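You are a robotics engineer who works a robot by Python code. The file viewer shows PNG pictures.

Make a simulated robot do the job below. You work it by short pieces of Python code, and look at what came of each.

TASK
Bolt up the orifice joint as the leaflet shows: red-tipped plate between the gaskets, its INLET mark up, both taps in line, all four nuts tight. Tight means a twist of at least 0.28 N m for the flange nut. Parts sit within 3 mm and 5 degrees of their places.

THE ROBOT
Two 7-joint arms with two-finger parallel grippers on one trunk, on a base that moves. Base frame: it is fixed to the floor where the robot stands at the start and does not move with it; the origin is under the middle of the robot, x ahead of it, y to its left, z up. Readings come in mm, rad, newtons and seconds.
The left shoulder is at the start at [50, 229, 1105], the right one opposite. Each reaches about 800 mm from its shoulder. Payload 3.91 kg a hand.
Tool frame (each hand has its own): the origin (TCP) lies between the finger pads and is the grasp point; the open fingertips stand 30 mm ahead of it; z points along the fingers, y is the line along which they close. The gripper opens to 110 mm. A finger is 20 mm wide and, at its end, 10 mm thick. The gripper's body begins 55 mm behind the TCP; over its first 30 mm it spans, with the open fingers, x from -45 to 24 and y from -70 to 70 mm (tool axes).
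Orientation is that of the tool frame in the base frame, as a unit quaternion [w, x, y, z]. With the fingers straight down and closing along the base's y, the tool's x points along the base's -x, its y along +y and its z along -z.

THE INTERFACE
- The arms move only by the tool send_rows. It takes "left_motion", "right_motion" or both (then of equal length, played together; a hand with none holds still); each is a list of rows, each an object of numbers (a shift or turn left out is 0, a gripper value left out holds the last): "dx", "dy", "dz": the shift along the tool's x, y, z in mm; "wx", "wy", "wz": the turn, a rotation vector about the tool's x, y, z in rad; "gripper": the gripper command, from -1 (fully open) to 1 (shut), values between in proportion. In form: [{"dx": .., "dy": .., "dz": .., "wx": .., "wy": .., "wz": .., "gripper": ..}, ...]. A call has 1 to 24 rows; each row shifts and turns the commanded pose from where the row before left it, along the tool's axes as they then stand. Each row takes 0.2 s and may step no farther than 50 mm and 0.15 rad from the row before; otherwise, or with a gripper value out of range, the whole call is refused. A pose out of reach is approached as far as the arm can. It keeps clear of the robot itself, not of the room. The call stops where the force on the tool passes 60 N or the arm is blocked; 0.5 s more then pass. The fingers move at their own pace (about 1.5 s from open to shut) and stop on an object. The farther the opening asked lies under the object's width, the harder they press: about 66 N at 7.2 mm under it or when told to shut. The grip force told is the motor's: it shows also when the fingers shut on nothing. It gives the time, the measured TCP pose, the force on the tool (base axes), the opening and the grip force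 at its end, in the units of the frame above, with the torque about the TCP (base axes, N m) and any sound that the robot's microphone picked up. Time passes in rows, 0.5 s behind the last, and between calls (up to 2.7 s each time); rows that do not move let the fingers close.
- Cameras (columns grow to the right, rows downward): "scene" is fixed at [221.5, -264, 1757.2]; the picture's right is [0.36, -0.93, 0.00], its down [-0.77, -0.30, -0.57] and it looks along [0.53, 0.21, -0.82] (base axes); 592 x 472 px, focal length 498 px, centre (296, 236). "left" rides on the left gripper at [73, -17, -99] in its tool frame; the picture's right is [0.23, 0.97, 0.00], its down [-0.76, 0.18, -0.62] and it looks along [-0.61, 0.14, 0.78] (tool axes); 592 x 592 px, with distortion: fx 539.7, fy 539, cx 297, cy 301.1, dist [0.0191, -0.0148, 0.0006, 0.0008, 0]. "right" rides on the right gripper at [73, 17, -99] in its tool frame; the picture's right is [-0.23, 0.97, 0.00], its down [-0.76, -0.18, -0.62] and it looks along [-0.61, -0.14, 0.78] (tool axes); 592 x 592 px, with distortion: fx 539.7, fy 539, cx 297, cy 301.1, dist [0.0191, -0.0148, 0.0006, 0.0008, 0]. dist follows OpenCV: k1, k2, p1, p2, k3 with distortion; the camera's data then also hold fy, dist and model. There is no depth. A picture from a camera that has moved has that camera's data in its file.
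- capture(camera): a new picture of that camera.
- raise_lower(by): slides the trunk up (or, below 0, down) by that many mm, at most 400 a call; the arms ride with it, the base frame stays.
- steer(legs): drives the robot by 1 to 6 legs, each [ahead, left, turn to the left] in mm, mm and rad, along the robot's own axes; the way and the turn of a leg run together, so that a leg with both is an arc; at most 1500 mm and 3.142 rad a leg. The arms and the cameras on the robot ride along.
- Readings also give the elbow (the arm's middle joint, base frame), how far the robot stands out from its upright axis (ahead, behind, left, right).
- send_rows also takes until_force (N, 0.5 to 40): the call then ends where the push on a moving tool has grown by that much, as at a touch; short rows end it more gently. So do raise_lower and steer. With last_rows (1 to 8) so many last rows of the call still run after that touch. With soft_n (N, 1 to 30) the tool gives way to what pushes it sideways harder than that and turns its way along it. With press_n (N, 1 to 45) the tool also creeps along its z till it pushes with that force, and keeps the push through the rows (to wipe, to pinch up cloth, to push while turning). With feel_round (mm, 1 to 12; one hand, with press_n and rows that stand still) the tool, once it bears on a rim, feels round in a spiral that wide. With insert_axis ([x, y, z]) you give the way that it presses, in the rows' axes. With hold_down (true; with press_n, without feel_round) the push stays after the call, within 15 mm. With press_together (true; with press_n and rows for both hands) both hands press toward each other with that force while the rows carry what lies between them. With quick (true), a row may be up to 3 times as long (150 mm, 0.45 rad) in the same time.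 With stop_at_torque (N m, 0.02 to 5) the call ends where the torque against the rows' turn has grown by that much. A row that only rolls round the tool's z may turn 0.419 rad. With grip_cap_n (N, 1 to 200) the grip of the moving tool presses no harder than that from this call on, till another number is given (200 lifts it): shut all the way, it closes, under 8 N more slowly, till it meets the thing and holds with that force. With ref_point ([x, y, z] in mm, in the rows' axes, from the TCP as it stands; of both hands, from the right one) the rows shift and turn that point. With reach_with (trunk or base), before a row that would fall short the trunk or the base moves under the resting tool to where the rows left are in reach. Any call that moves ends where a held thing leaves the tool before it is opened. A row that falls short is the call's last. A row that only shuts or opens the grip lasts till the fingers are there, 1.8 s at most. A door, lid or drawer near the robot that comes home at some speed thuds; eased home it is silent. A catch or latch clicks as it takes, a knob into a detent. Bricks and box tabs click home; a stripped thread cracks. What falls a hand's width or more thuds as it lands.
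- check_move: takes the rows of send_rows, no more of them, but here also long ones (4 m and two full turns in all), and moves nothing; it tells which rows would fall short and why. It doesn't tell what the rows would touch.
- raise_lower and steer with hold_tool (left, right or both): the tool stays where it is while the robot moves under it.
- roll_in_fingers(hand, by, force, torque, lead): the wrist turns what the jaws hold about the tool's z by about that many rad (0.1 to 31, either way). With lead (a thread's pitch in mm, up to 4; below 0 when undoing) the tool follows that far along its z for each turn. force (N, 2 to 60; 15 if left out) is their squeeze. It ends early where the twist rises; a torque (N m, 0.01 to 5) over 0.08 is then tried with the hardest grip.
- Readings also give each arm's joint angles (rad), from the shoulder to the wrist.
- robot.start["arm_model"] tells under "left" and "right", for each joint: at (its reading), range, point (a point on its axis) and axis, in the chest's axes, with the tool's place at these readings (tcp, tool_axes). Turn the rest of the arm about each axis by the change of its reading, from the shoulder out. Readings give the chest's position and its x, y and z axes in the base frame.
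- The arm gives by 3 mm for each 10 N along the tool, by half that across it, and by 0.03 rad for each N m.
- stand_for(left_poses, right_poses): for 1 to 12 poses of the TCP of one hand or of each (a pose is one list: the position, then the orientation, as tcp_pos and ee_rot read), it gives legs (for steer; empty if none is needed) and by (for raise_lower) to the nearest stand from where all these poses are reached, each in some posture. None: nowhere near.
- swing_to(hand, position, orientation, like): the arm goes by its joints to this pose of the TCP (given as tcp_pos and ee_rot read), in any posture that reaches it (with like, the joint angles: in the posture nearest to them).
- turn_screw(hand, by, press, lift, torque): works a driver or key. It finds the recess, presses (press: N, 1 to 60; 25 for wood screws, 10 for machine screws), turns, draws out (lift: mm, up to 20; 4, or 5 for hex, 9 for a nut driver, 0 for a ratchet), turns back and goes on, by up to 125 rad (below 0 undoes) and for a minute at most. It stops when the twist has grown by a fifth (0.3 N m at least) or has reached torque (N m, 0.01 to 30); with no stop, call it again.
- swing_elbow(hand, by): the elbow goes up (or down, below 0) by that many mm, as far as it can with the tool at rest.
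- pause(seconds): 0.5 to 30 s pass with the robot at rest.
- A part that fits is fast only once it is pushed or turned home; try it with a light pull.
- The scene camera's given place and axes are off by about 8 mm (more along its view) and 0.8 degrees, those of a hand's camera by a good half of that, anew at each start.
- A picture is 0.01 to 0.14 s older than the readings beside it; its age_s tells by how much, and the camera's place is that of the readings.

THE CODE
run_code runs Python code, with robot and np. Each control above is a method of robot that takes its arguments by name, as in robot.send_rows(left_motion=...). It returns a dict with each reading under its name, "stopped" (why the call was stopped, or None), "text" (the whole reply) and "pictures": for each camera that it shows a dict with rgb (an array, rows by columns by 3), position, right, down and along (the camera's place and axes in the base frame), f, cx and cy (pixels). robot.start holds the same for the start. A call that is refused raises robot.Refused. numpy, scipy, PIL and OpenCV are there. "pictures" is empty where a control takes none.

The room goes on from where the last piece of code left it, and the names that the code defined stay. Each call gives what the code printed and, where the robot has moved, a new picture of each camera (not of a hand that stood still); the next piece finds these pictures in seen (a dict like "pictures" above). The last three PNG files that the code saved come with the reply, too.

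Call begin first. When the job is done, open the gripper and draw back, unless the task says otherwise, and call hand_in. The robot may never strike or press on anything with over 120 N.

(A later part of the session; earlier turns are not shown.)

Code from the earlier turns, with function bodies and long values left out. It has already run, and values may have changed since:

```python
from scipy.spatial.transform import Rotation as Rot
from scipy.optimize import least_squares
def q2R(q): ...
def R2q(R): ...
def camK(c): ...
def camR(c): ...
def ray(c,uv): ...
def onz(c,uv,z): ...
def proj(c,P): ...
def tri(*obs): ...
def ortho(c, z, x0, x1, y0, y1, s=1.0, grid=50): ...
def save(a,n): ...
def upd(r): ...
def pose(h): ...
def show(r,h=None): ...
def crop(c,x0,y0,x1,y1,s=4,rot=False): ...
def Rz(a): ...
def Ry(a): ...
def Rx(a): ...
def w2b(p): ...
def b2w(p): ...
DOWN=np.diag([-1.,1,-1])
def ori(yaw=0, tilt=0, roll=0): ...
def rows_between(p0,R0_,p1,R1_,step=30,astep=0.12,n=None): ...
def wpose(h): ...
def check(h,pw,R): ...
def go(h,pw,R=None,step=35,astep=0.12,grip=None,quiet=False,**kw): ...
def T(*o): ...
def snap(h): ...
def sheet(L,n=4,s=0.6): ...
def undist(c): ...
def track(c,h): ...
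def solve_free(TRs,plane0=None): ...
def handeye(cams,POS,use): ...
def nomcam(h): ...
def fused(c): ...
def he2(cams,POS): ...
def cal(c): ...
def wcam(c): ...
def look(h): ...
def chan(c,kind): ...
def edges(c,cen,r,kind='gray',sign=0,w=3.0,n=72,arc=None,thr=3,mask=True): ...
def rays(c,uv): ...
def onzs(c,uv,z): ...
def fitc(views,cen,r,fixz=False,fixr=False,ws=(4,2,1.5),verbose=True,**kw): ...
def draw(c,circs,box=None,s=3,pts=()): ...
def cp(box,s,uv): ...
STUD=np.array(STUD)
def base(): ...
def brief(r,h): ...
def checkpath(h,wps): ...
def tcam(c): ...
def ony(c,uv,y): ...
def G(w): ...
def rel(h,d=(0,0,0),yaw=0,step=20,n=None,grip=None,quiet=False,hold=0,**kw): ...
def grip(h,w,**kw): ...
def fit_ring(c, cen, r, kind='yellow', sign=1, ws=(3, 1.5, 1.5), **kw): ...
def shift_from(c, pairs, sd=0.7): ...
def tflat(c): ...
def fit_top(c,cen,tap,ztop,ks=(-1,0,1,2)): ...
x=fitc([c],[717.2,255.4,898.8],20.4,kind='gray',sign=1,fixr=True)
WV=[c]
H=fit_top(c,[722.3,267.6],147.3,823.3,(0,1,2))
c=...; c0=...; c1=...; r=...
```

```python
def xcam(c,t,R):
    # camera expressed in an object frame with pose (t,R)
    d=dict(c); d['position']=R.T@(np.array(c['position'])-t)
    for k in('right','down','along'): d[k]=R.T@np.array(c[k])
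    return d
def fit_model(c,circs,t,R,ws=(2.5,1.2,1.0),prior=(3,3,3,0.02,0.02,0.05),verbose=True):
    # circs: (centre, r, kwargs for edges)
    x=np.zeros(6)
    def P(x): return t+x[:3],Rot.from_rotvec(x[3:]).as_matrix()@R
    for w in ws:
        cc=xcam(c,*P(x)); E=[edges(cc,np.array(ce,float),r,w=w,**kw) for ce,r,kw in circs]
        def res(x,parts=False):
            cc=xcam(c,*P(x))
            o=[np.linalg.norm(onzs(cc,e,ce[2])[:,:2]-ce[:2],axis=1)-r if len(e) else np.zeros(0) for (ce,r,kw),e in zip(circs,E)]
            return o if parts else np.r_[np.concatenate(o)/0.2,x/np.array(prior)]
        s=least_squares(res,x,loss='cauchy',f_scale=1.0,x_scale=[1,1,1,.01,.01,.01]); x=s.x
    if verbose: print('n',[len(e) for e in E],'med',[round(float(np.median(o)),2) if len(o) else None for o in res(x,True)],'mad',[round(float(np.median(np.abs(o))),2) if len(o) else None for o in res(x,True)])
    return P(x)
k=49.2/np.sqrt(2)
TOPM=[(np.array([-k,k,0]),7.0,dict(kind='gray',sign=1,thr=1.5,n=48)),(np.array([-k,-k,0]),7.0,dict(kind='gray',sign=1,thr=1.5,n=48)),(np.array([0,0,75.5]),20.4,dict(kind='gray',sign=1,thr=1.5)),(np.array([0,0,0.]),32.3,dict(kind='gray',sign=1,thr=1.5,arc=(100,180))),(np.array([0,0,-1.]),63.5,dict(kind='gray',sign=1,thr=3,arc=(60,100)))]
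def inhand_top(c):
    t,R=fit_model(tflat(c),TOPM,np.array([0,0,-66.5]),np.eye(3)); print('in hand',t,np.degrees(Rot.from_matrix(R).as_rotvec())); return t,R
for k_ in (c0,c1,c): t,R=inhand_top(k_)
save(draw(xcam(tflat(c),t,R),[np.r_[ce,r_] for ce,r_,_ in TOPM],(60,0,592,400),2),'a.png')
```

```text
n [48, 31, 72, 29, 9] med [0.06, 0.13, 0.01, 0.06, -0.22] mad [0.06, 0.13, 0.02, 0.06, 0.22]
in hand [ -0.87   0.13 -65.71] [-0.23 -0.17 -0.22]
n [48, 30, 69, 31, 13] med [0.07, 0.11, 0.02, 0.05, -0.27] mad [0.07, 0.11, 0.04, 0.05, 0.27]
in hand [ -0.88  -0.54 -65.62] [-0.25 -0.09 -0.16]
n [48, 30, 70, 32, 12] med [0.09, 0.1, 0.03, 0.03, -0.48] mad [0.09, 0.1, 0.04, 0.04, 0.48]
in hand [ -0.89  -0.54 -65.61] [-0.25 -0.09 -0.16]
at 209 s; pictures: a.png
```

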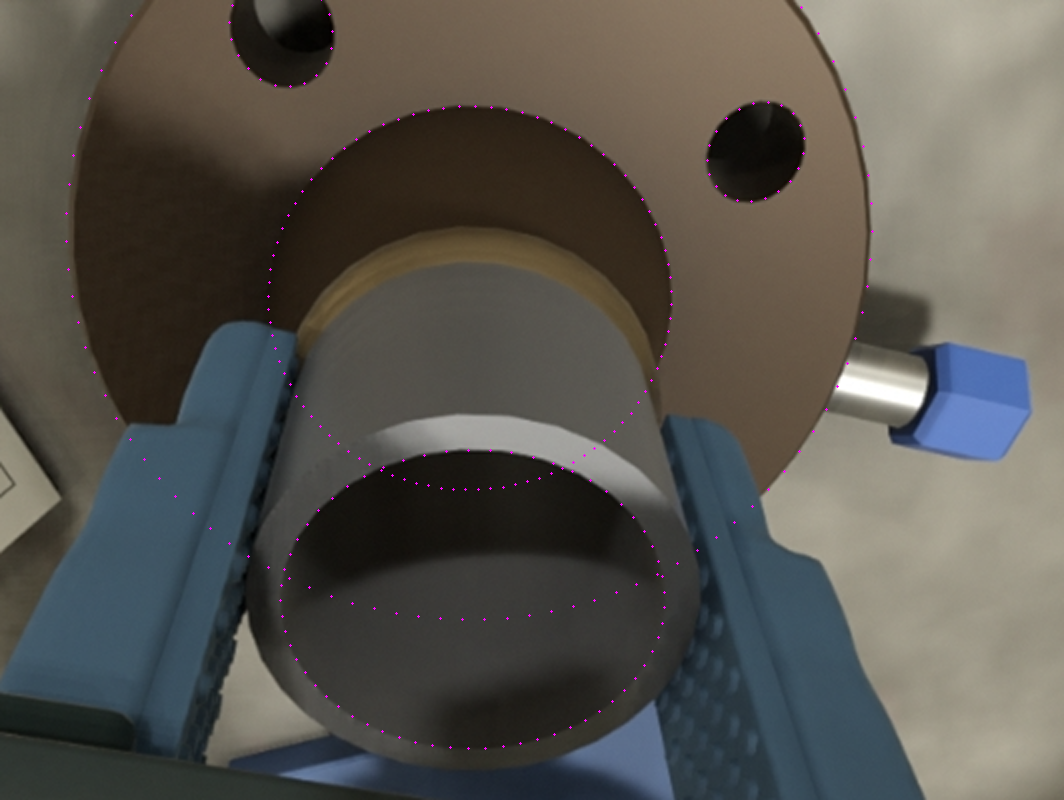

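```python
r=go('left',[721,268,1070],ori(57.2),step=15)
r=go('left',[735,330,1072],ori(120),step=12,astep=0.07)
r=go('left',[757,420,1072],ori(179.3),step=12,astep=0.07)
c=look('left'); inhand_top(c)
r=go('left',[756.95,456.9,1070],ori(179.3),step=10)
c=look('left'); print(c['tcp']); t,R=inhand_top(c)
def held(c,t,R):
    Rf=c['Rt']@DOWN; return c['tcp']+Rf@t, Rot.from_matrix(Rf@R).as_euler('ZYX',degrees=True)
print(held(c,t,R))
```

```text
left t=211.9 p [ 720.75  266.2  1071.4 ] ypr [57.13 -0.    0.  ] F [ -0.02   0.54 -21.6 ] T [-0.01 -0.05 -0.02] w 47.9 g 65.9 stop None q [2.047, 0.813, -1.862, 1.911, -1.25, 1.525, -0.403]
left t=215.5 p [ 735.64  331.11 1069.9 ] ypr [120.26   0.16  -0.01] F [  0.65   0.51 -21.2 ] T [ 0.06 -0.03 -0.01] w 47.9 g 65.3 stop None q [2.178, 1.014, -1.984, 2.035, -1.244, 1.539, 0.606]
left t=219.0 p [ 757.77  420.52 1071.6 ] ypr [179.18   0.11   0.02] F [  0.   0. -21.] T [0.05 0.06 0.  ] w 47.9 g 66.0 stop None q [2.309, 1.323, -2.058, 2.121, -1.304, 1.681, 1.454]
n [19, 7, 68, 9, 14] med [-0.04, -0.36, 0.02, -0.02, -0.15] mad [0.08, 0.45, 0.04, 0.07, 0.15]
in hand [ -1.03  -0.64 -65.52] [-0.31 -0.03 -0.44]
left t=220.3 p [ 755.88  456.08 1070.1 ] ypr [179.29  -0.07   0.34] F [ -0.69  -0.41 -21.8 ] T [0.04 0.04 0.01] w 47.9 g 65.8 stop None q [2.337, 1.471, -2.035, 2.175, -1.344, 1.77, 1.393]
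[ 756.84  456.34 1070.03]
n [12, 2, 68, 8, 14] med [-0.19, 0.3, 0.02, 0.02, -0.15] mad [0.23, 0.3, 0.04, 0.14, 0.16]
in hand [ -0.9   -0.55 -65.58] [-0.26 -0.11 -1.82]
(array([ 757.87,  456.52, 1004.44]), array([177.45,   0.  ,   0.05]))
at 220 s; pictures: scene, left
```

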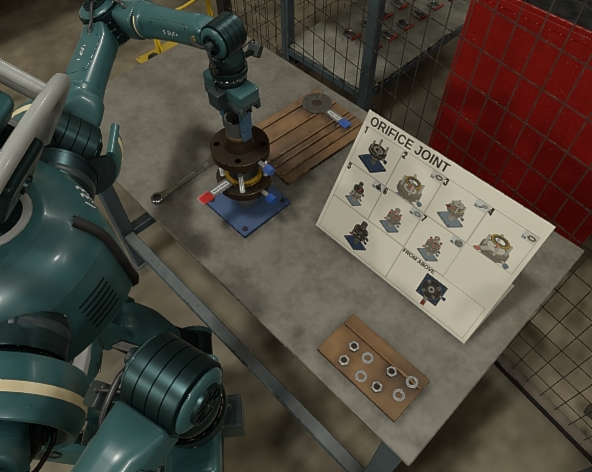

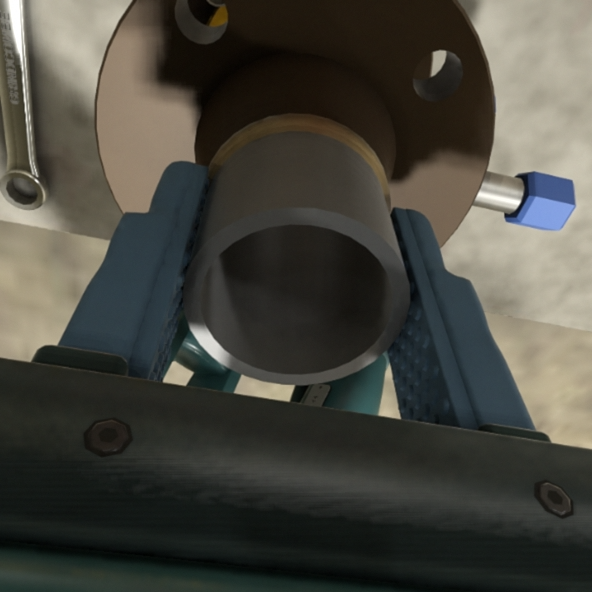

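```python
tH,RH=np.array([-0.89,-0.54,-65.6]),Rot.from_rotvec(np.radians([-0.25,-0.09,-0.16])).as_matrix()
hs=[held(c,tH,RH)]
for i in range(4):
    r=rel('left',(0,0,-4.2),hold=1,quiet=True); c=look('left'); hs.append(held(c,tH,RH)); print(hs[-1])
m=np.mean([h[0] for h in hs[1:]],0); print(m,np.mean([h[1] for h in hs[1:]],0))
save(crop(c,150,0,500,130,4),'a.png')
```

```text
(array([ 758.06,  457.38, 1000.19]), array([179.13,  -0.08,   0.05]))
(array([757.71, 458.15, 995.99]), array([179.06,  -0.02,  -0.04]))
(array([758.52, 457.56, 991.92]), array([179.01,   0.02,   0.05]))
(array([758.25, 456.9 , 987.41]), array([179.03,  -0.05,   0.04]))
[758.14 457.5  993.88] [179.06  -0.03   0.02]
at 223 s; pictures: scene, left, a.png
```

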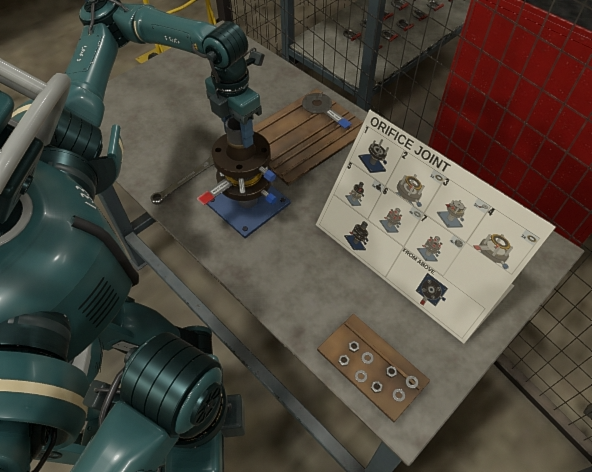

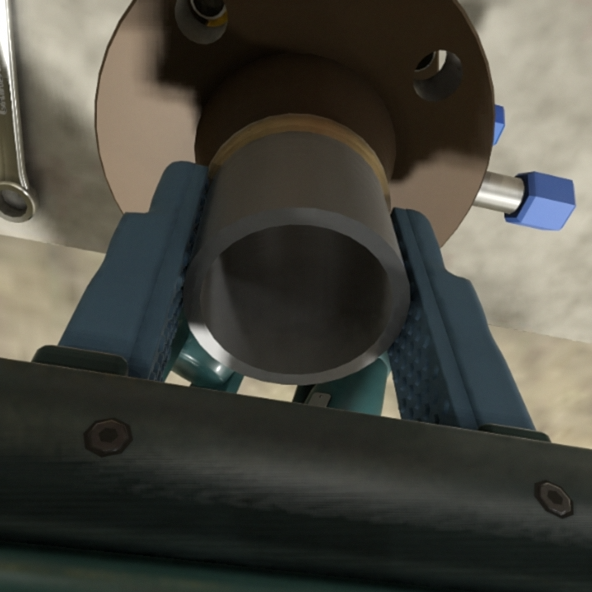

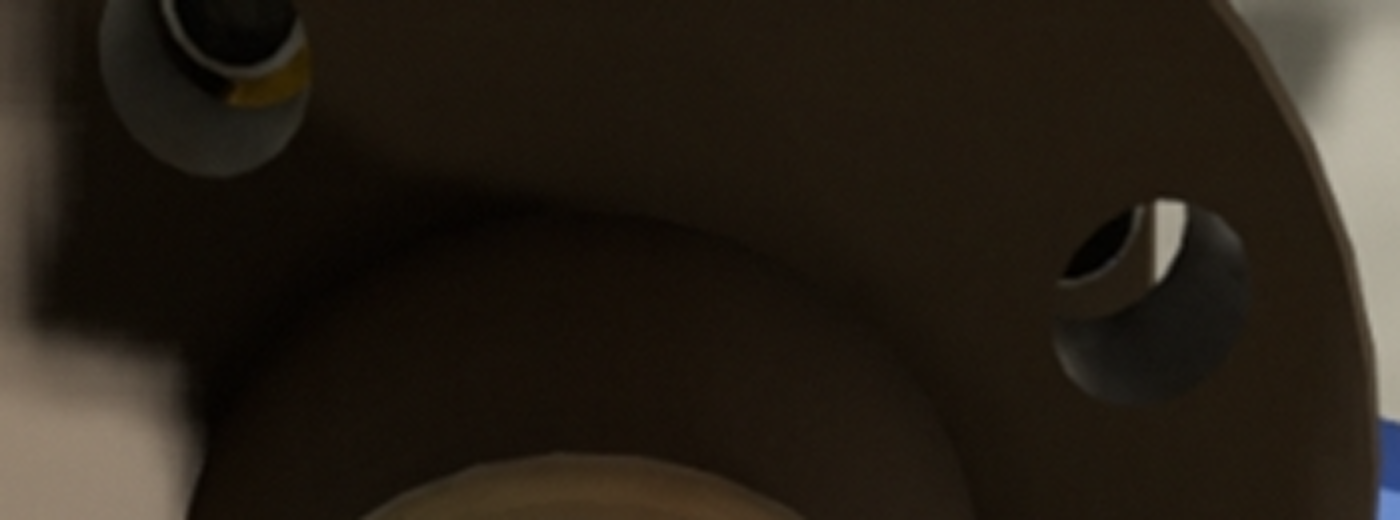

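```python
r=rel('left',(-0.25,0,-1),hold=1,quiet=True)
r=rel('left',(0,0,-14),step=0.7,until_force=4)
c=look('left'); print(held(c,tH,RH))
save(crop(c,150,0,500,130,4),'a.png')
```

```text
left t=227.9 p [ 757.27  458.11 1037.6 ] ypr [179.18  -0.07   0.34] F [ -0.43  -0.52 -21.2 ] T [0.08 0.01 0.02] w 47.9 g 65.7 stop None q [2.264, 1.497, -2.068, 2.201, -1.419, 1.693, 1.386]
(array([758.46, 457.49, 971.91]), array([179.05,   0.04,   0.08]))
at 228 s; pictures: scene, left, a.png
```

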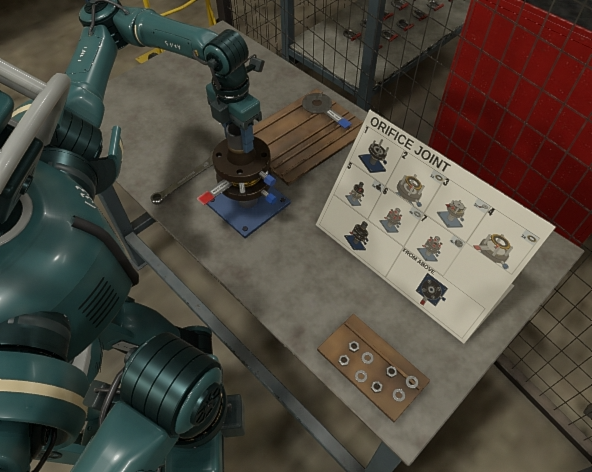

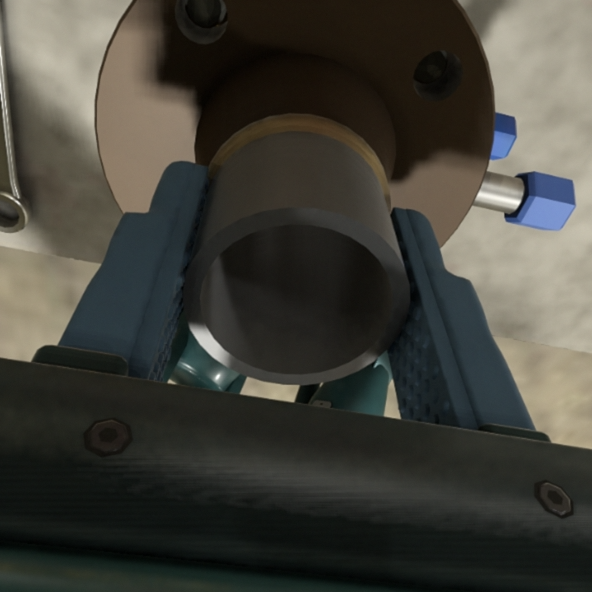

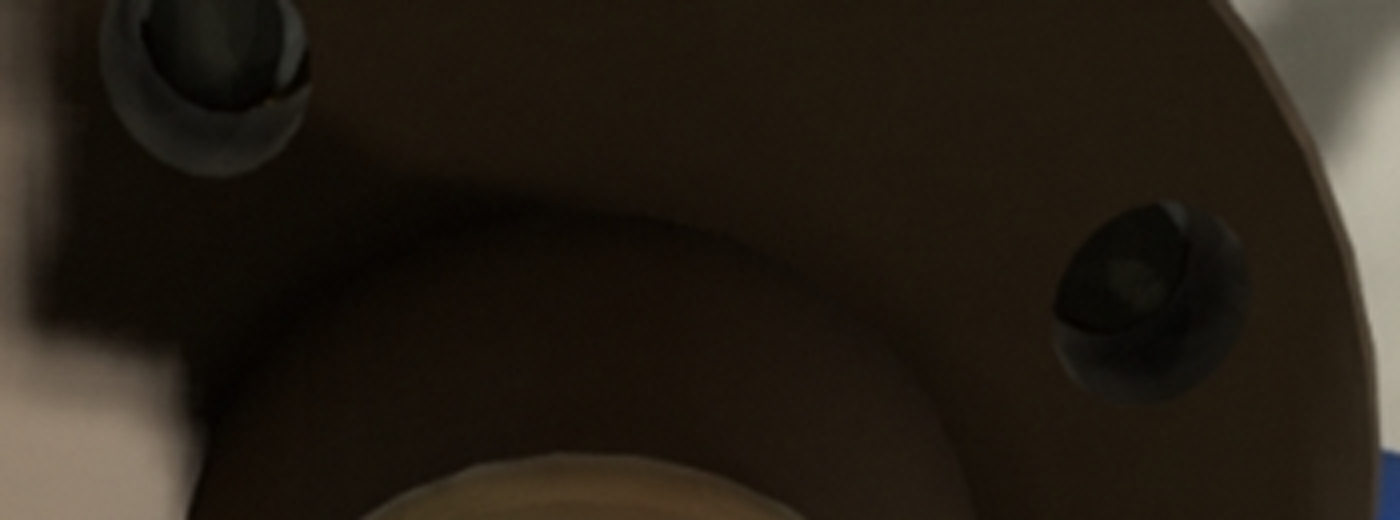

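```python
r=rel('left',(0,0,-19),step=1.2,until_force=5)
if not r['stopped']: r=rel('left',(0,0,-12),step=0.6,until_force=14)
r=upd(robot.pause(seconds=0.6)); brief(r,'left')
c=look('left'); print(held(c,tH,RH))
```

```text
left t=231.5 p [ 757.59  458.14 1018.4 ] ypr [179.18  -0.05   0.22] F [  0.31   0.03 -21.9 ] T [0.04 0.03 0.01] w 47.9 g 66.3 stop None q [2.218, 1.508, -2.089, 2.213, -1.464, 1.646, 1.384]
left t=235.7 p [ 756.08  456.6  1014.3 ] ypr [179.18  -0.02   0.11] F [ -0.99   0.76 -19.1 ] T [ 0.09 -0.    0.  ] w 47.9 g 65.7 stop stopped in row 18 (left hand): the force on the tool changed by as much as was asked; the commanded pose now lies on the row's line, as far along as the tool got q [2.203, 1.506, -2.089, 2.215, -1.475, 1.635, 1.386]
    ["stopped in row 18 (left hand): the force on the tool changed by as much as was asked; the commanded pose now lies on the row's line, as far along as the tool got"]
left t=236.3 p [ 756.35  456.5  1014.3 ] ypr [179.29  -0.05   0.22] F [ -0.64  -0.28 -20.4 ] T [0.1  0.03 0.03] w 47.9 g 65.5 stop None q [2.203, 1.506, -2.089, 2.215, -1.475, 1.634, 1.386]
(array([757.66, 457.25, 948.62]), array([179.09,   0.01,  -0.03]))
at 236 s; pictures: scene, left
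```

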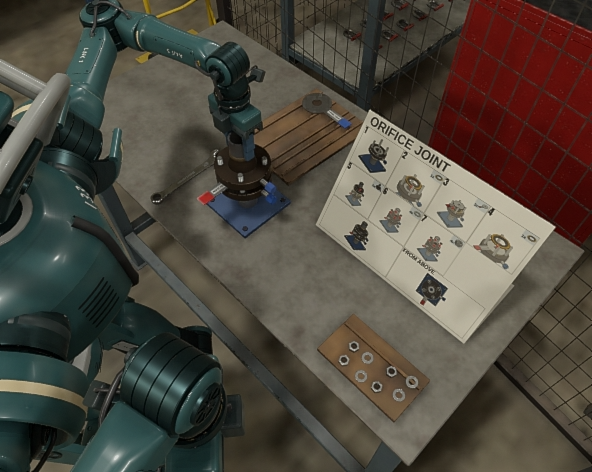

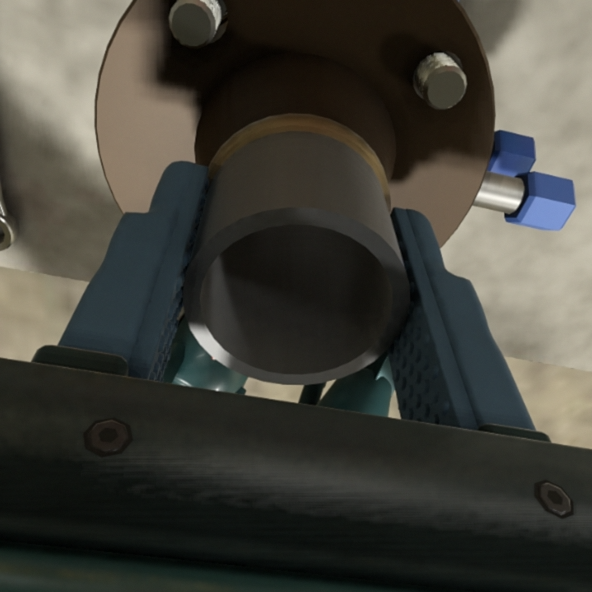

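```python
r=rel('left',(0,0,-3),step=0.6,hold=2)
c=look('left'); print(held(c,tH,RH))
r=grip('left',72)
r=rel('left',(0,0,70),step=10)
r=go('left',[800,457,1085],ori(176),grip=-1); r=grip('left',110)
AV=[look('left')]
r=go('left',[757,410,1085],ori(90)); AV.append(look('left'))
r=go('left',[715,457,1085],ori(0)); AV.append(look('left'))
save(sheet(AV,3,0.9),'a.png')
```

```text
left t=237.7 p [ 756.5  456.9 1014.3] ypr [179.18  -0.02   0.11] F [ -0.26   1.09 -11.2 ] T [ 0.13  0.06 -0.02] w 47.9 g 65.9 stop None q [2.199, 1.506, -2.089, 2.213, -1.477, 1.634, 1.384]
(array([757.79, 457.79, 948.6 ]), array([179.01,   0.01,  -0.11]))
left t=239.7 p [ 757.93  456.87 1013.  ] ypr [179.29  -0.02   0.11] F [ 0.6  -0.61 -0.3 ] T [0.01 0.03 0.02] w 72.1 g 0.2 stop None q [2.19, 1.51, -2.084, 2.21, -1.48, 1.632, 1.379]
left t=241.5 p [ 756.48  456.45 1080.6 ] ypr [179.18  -0.02   0.11] F [-0.47  0.56 -0.4 ] T [-0.04  0.02  0.01] w 72.1 g 0.0 stop None q [2.276, 1.463, -1.944, 2.157, -1.326, 1.799, 1.395]
left t=242.2 p [ 800.5   456.72 1085.4 ] ypr [176.23  -0.22  -0.05] F [-0.01 -0.22  0.4 ] T [-0.02 -0.01  0.  ] w 110.0 g 0.1 stop None q [2.239, 1.412, -1.943, 1.991, -1.363, 1.794, 1.213]
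left t=242.5 p [ 800.06  456.75 1085.3 ] ypr [176.23  -0.42  -0.22] F [0.42 0.29 0.6 ] T [-0.02 -0.01 -0.01] w 110.0 g 0.1 stop None q [2.239, 1.414, -1.943, 1.995, -1.365, 1.792, 1.216]
left t=245.5 p [ 755.95  411.52 1085.6 ] ypr [89.95 -0.25  0.03] F [0.77 0.23 0.1 ] T [-0.01 -0.06 -0.03] w 110.0 g 0.0 stop None q [2.232, 1.295, -1.939, 2.094, -1.283, 1.716, -0.084]
left t=248.6 p [ 716.73  455.88 1086.4 ] ypr [-0.24 -0.09 -0.14] F [ 1.2   0.75 -1.  ] T [-0.01 -0.02 -0.01] w 110.0 g 0.1 stop None q [2.154, 1.484, -1.754, 2.285, -1.264, 1.834, -1.609]
at 249 s; pictures: scene, left, a.png
```

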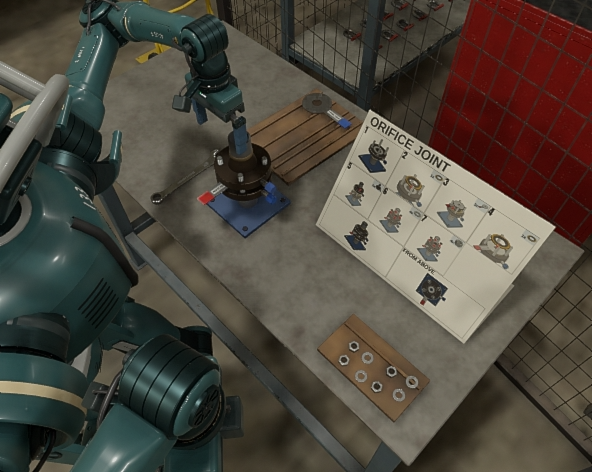

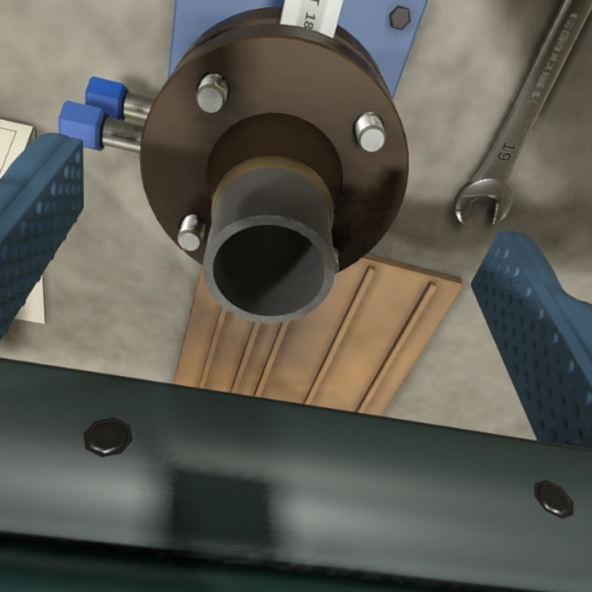

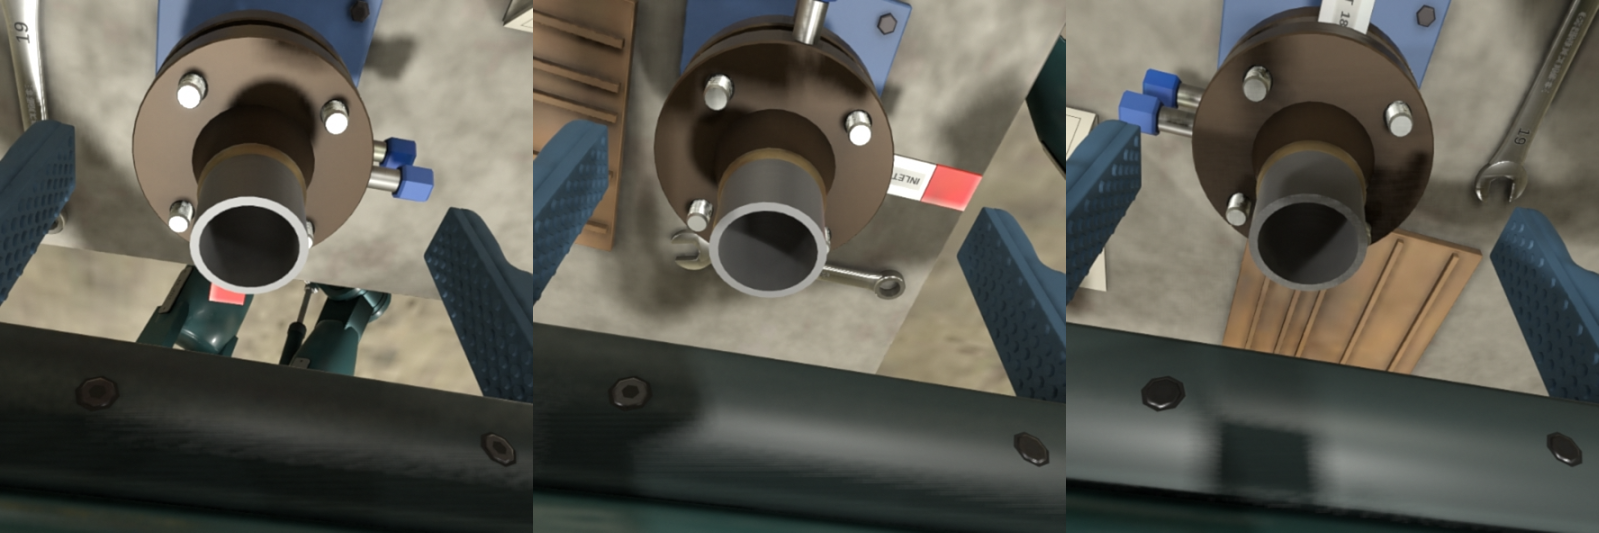

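```python
def drive_to(u,v,head=None,**kw):
    (u0,v0),h0=base(); d=Rz(-np.radians(h0))@np.array([u-u0,v-v0,0])
    legs=[[float(d[0]),float(d[1]),0]]
    if head is not None: legs.append([0,0,float(np.radians(head-h0))])
    r=upd(robot.steer(legs=legs,**kw)); print(base(),r['stopped'],[l for l in r['text'].split('\n') if not l.startswith(('left','right','clock','trunk travel','robot x','stands out','chest '))]); return r
drive_to(240,255)
print(wpose('left'))
NV=[]
for p,e in [([600,-20,960],(0,0,0)),([640,-20,930],(-30,-10,0)),([640,-75,950],(80,0,0)),([690,-20,950],(170,0,0))]:
    t=checkpath('left',[([650,100,1020],ori(0)),(p,ori(*e))]) if not NV else check('left',p,ori(*e)); print(t[:300])
    if 'every' not in t: continue
    if not NV: go('left',[650,100,1020],ori(0))
    r=go('left',p,ori(*e))
    if r['stopped']:break
    NV.append(look('left'))
save(sheet(NV,2,1.2),'a.png')
```

```text
(array([238.91, 256.39]), np.float64(-39.935158320618385)) None []
(array([ 682.8 ,  320.83, 1085.1 ]), array([ 0.01, -0.11, -0.02]))
every row is in reach
left t=252.6 p [ 649.34   99.89 1020.7 ] ypr [ 0.01 -0.22 -0.05] F [-0.09 -0.04  0.2 ] T [0.01 0.02 0.  ] w 110.0 g 0.0 stop None q [1.881, 0.702, -1.82, 1.946, -1.363, 1.443, -1.243]
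left t=254.1 p [600.48 -19.12 959.6 ] ypr [0.12 0.09 0.14] F [ 0.07 -0.41 -0.5 ] T [ 0.02 -0.04 -0.02] w 110.0 g 0.0 stop None q [1.724, 0.278, -1.843, 1.597, -1.426, 1.34, -1.159]
every row is in reach
left t=255.5 p [641.29 -21.46 929.7 ] ypr [-30.5  -10.22  -0.21] F [-0.04  0.09  0.2 ] T [-0.04 -0.02 -0.02] w 110.0 g 0.0 stop None q [1.59, 0.279, -1.792, 1.337, -1.332, 1.426, -1.957]
every row is in reach
left t=259.5 p [640.02 -74.14 950.7 ] ypr [80.65  0.04 -0.41] F [ 0.21 -0.23 -0.9 ] T [0.03 0.   0.  ] w 110.0 g 0.0 stop None q [1.73, 0.115, -1.941, 1.237, -1.304, 1.297, 0.021]
every row is in reach
left t=262.6 p [689.08 -21.06 949.9 ] ypr [169.95   0.08   0.14] F [0.37 0.16 0.6 ] T [-0.04  0.04  0.  ] w 110.0 g 0.0 stop None q [1.833, 0.279, -2.091, 1.374, -1.211, 1.199, 1.482]
at 263 s; pictures: scene, right, left, a.png
```

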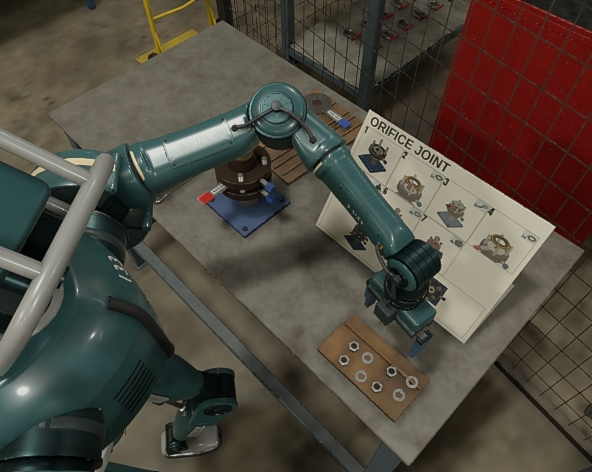

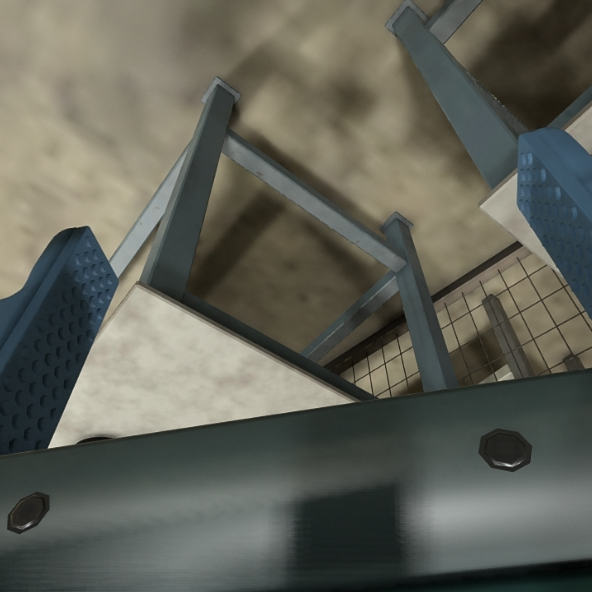

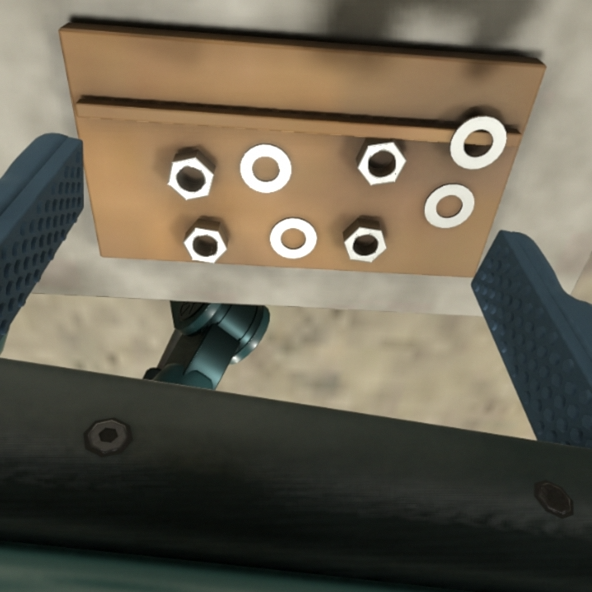

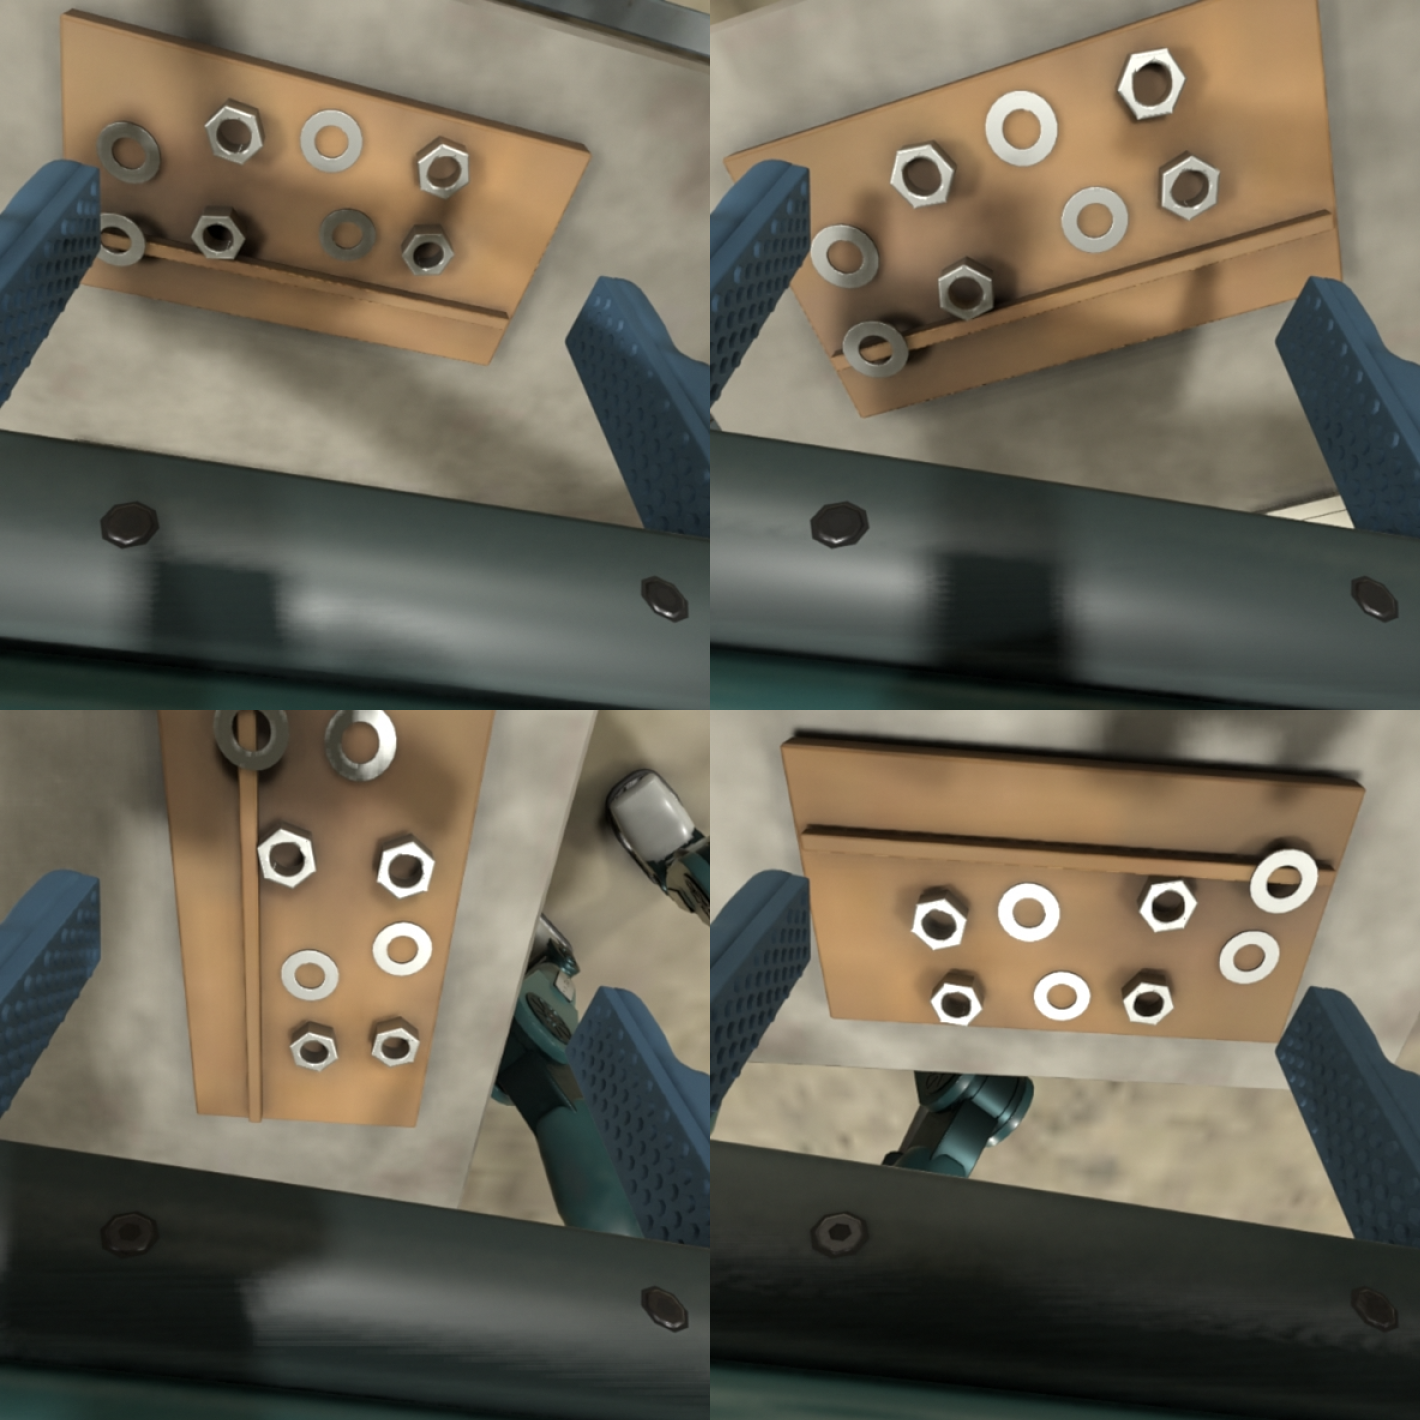

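```python
def px(i,uv):
    ox=710.4*(i%2); oy=710.4*(i//2); return (NV[i],((uv[0]-ox+0.5)/1.2-0.5,(uv[1]-oy+0.5)/1.2-0.5))
items={'w1':[(348,235),(1094,219),(309,975),(1028,912)],'w2':[(331,141),(1021,128),(402,949),(1062,995)],'w3':[(129,152),(845,256),(360,743),(1249,957)],'w4':[(116,240),(876,348),(251,733),(1284,881)],
'n1':[(426,256),(1189,188),(314,1052),(939,925)],'n2':[(442,172),(1151,84),(394,1049),(956,1005)],'n3':[(217,238),(966,292),(286,859),(1168,906)],'n4':[(234,136),(922,177),(405,871),(1147,1004)]}
IT={}
for k_,o in items.items():
    p,e=tri(*[px(i,uv) for i,uv in enumerate(o)]); IT[k_]=p; print(k_,p,e)
for k_ in ('w1','w2','w3','w4'):
    a=fitc(NV,IT[k_],12,kind='sat',sign=1,ws=(2,1.2,1),arc=(0,110)); b=fitc(NV,a[:3],6.5,kind='sat',sign=-1,ws=(1.5,1,1),arc=(80,180))
print('tray',tri(px(0,(591,154)),px(2,(415,1127)),px(3,(831,1017))),tri(px(0,(489,365)),px(2,(198,1113)),px(3,(781,745))))
print('rail',tri(px(0,(506,323)),px(2,(256,1122)),px(3,(803,841)),px(1,(1331,221))))
save(np.hstack([ortho(NV[1],819.5,580,700,-120,80,5,10)]),'a.png')
save(np.hstack([ortho(NV[3],819.5,580,700,-120,80,5,10)]),'b.png')
```

```text
w1 [655.17  -9.53 813.41] [0.55, 0.86, 0.99, 1.07]
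w2 [617.97 -24.44 813.29] [0.58, 0.54, 0.76, 0.79]
w3 [640.24 -99.27 813.65] [0.75, 0.59, 1.08, 0.64]
w4 [ 675.23 -101.74  821.32] [0.6, 0.69, 1.17, 0.18]
n1 [652.15  23.56 822.61] [0.47, 0.45, 0.46, 1.01]
n2 [616.76  19.   822.61] [1.02, 0.48, 1.02, 1.04]
n3 [664.14 -61.52 822.03] [0.5, 0.34, 0.89, 0.81]
n4 [621.22 -59.81 822.08] [0.58, 0.65, 0.99, 1.22]
circle [655.31  -9.89 814.83  11.85] n [44, 44, 44, 44] mad 0.35
circle [655.19  -9.86 814.93   6.21] n [40, 40, 40, 40] mad 0.38
circle [618.14 -24.57 814.67  11.95] n [44, 44, 44, 44] mad 0.42
circle [618.12 -24.54 814.76   6.19] n [40, 40, 40, 40] mad 0.39
circle [640.47 -99.21 815.68  11.58] n [33, 30, 44, 44] mad 0.36
circle [639.78 -99.05 813.92   5.82] n [40, 40, 27, 40] mad 0.32
circle [ 675.04 -102.27  821.69   12.12] n [22, 44, 36, 44] mad 0.39
circle [ 675.13 -101.78  820.83    5.51] n [30, 40, 19, 40] mad 0.27
tray (array([600.18,  75.79, 811.35]), [0.71, 0.49, 0.87]) (array([708.94,  74.21, 811.48]), [0.12, 0.58, 0.5])
rail (array([679.55,  69.98, 819.09]), [1.03, 0.51, 0.65, 1.09])
at 263 s; pictures: a.png, b.png
```

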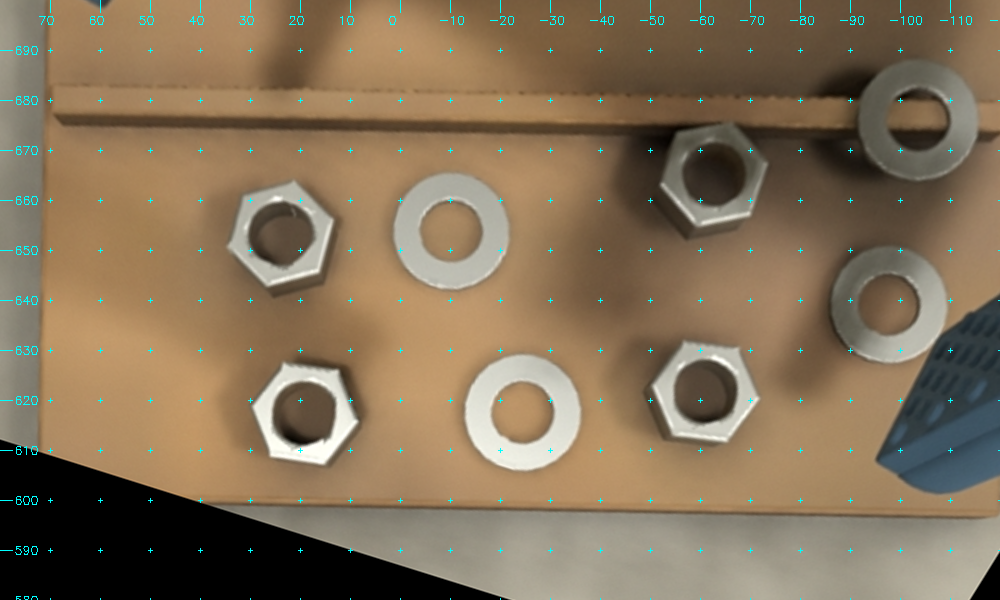

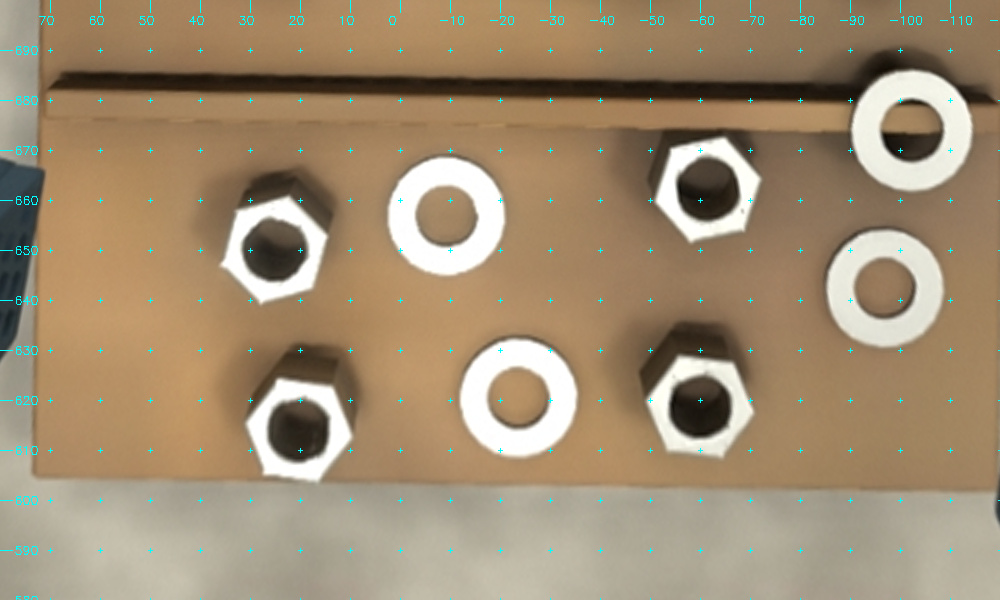

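```python
IT.update(w1=np.array([655.25,-9.75,814.5]),w2=np.array([618.1,-24.5,814.5]),w3=np.array([640.3,-99.2,814.5]),w4=np.array([675.1,-101.9,821.7]))
LEFT=set(IT)
def clearance(k,yaw,w):
    R=Rz(np.radians(yaw))[:2,:2]; best=99
    pts=np.array([(x,s*y) for s in(1,-1) for x in np.linspace(-10,10,9) for y in np.linspace(w/2-4,w/2+10,6)])@R.T+IT[k][:2]
    for j in LEFT-{k}:
        if k=='w4' and j[0]=='w': continue
        best=min(best,np.linalg.norm(pts-IT[j][:2],axis=1).min()-(12 if j[0]=='w' else 11))
    if k!='w4':
        ur=679.3+(pts[:,1]-70)*0.0125
        best=min(best,(np.abs(pts[:,0]-ur)-3).min())
    return best
for k_ in ('w1','w2','w3','w4'):
    print(k_,[(y,round(clearance(k_,y,31),1)) for y in range(0,180,15)])
YAW=[44.1,-45.9,134.1,224.1]
for i in range(4):
    s=STUD[i]
    print(i,checkpath('left',[([680,200,1075],ori((170+YAW[i])/2)),([s[0],s[1],1075],ori(YAW[i])),([s[0],s[1],978],ori(YAW[i])),([s[0],s[1],978],ori(YAW[i]-28)),([s[0],s[1],978],ori(YAW[i]+28))])[:250])
```

```text
w1 [(0, np.float64(-3.2)), (15, np.float64(-3.5)), (30, np.float64(-4.7)), (45, np.float64(-2.8)), (60, np.float64(-2.6)), (75, np.float64(-2.8)), (90, np.float64(-2.8)), (105, np.float64(-2.9)), (120, np.float64(-2.9)), (135, np.float64(-3.0)), (150, np.float64(-1.5)), (165, np.float64(-4.9))]
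w2 [(0, np.float64(-1.2)), (15, np.float64(-1.5)), (30, np.float64(-2.7)), (45, np.float64(1.9)), (60, np.float64(8.0)), (75, np.float64(3.3)), (90, np.float64(0.6)), (105, np.float64(2.2)), (120, np.float64(2.1)), (135, np.float64(0.6)), (150, np.float64(-0.1)), (165, np.float64(-2.9))]
w3 [(0, np.float64(5.6)), (15, np.float64(6.5)), (30, np.float64(6.8)), (45, np.float64(0.7)), (60, np.float64(-4.2)), (75, np.float64(-3.1)), (90, np.float64(-2.7)), (105, np.float64(-4.4)), (120, np.float64(-1.7)), (135, np.float64(4.5)), (150, np.float64(8.1)), (165, np.float64(6.4))]
w4 [(0, np.float64(3.9)), (15, np.float64(5.3)), (30, np.float64(4.0)), (45, np.float64(4.3)), (60, np.float64(8.9)), (75, np.float64(15.2)), (90, np.float64(19.4)), (105, np.float64(22.8)), (120, np.float64(19.5)), (135, np.float64(15.3)), (150, np.float64(9.1)), (165, np.float64(4.3))]
0 every row is in reach
1 left hand would fall short: row 6, 7, 8, 9 (row 6: joint 6, 7 at its end (1 is at the shoulder); short by 7.0 mm and 0.035 rad; another posture of the arm reaches the last pose; with reach_with the robot looks for a place from which the rows are in r
2 every row is in reach
3 every row is in reach
at 263 s; pictures: scene
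```

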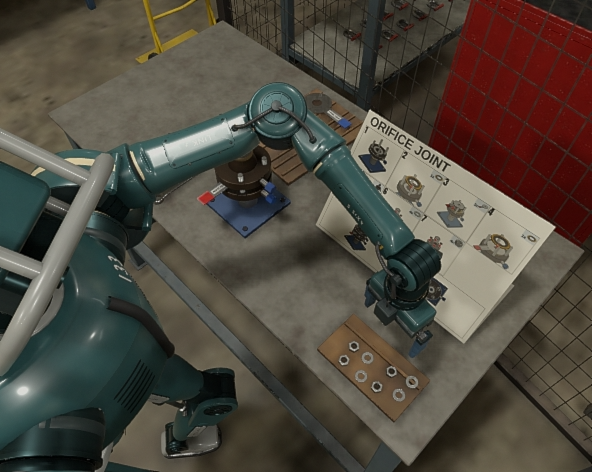

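```python
def fit_washer(c,cen,fixz=True,verbose=True,kinds=('sat','gray'),ws=(2.0,1.0,0.8),ro=12.0,ri=6.5,outer=(0,115),inner=(65,180)):
    x=np.array(cen,float)
    for w in ws:
        E=[]
        for kd in kinds:
            sg=1 if kd=='sat' else 0
            E+=[(edges(c,x,ro,kind=kd,sign=sg,w=w,arc=outer,thr=2,mask=False),ro),(edges(c,x,ri,kind=kd,sign=-sg,w=w,arc=inner,thr=2,n=48,mask=False),ri)]
        E=[(e,r) for e,r in E if len(e)]
        def res(y):
            z=x[2] if fixz else y[2]
            return np.concatenate([np.linalg.norm(onzs(c,e,z)[:,:2]-y[:2],axis=1)-r for e,r in E])
        s=least_squares(res,x[:2] if fixz else x,loss='cauchy',f_scale=0.15); x[:len(s.x)]=s.x
    if verbose: print('washer',x,'n',len(s.fun),'mad %.2f'%np.median(np.abs(s.fun)))
    return x
def yawto(h,y):
    return (y-wpose(h)[1][0]+180)%360-180
def zoom(c,P,circs,half=70,s=5):
    u=proj(c,P)[0]; x0,y0=int(max(0,min(592-2*half,u[0]-half))),int(max(0,min(592-2*half,u[1]-half)))
    return draw(c,circs,(x0,y0,x0+2*half,y0+2*half),s)
k_='w2'; yw=60
r=go('left',[IT[k_][0],IT[k_][1],920],ori(yw),grip=G(31))
r=go('left',[IT[k_][0],IT[k_][1],860],ori(yw),step=15); r=grip('left',31)
c=look('left'); x=fit_washer(c,IT[k_]); print(x-c['tcp']); x2=fit_washer(c,x,fixz=False); print(x2-c['tcp'])
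save(zoom(c,x,[np.r_[x,12],np.r_[x,6.5]],100,5),'a.png')
```

```text
left t=266.2 p [619.42 -22.68 918.5 ] ypr [59.67  0.18 -0.18] F [ 0.45 -0.02  0.4 ] T [ 0.01 -0.03  0.  ] w 30.5 g 0.1 stop None q [1.71, 0.248, -1.97, 1.525, -1.414, 1.216, -0.178]
left t=267.5 p [617.02 -25.16 860.7 ] ypr [59.78 -0.22  0.07] F [-0.55 -0.24 -0.1 ] T [-0.    0.03  0.04] w 30.5 g 0.1 stop None q [1.597, 0.208, -2.028, 1.45, -1.482, 1.121, -0.183]
left t=267.7 p [617.06 -25.25 860.7 ] ypr [59.78 -0.22  0.07] F [ 0.17 -0.14  0.5 ] T [-0.01  0.01  0.04] w 30.5 g 0.1 stop None q [1.597, 0.208, -2.028, 1.45, -1.482, 1.121, -0.183]
washer [616.97 -23.97 814.5 ] n 140 mad 0.16
[  0.2    0.95 -45.96]
washer [617.28 -22.99 812.59] n 140 mad 0.11
[  0.51   1.93 -47.87]
at 268 s; pictures: scene, left, a.png
```

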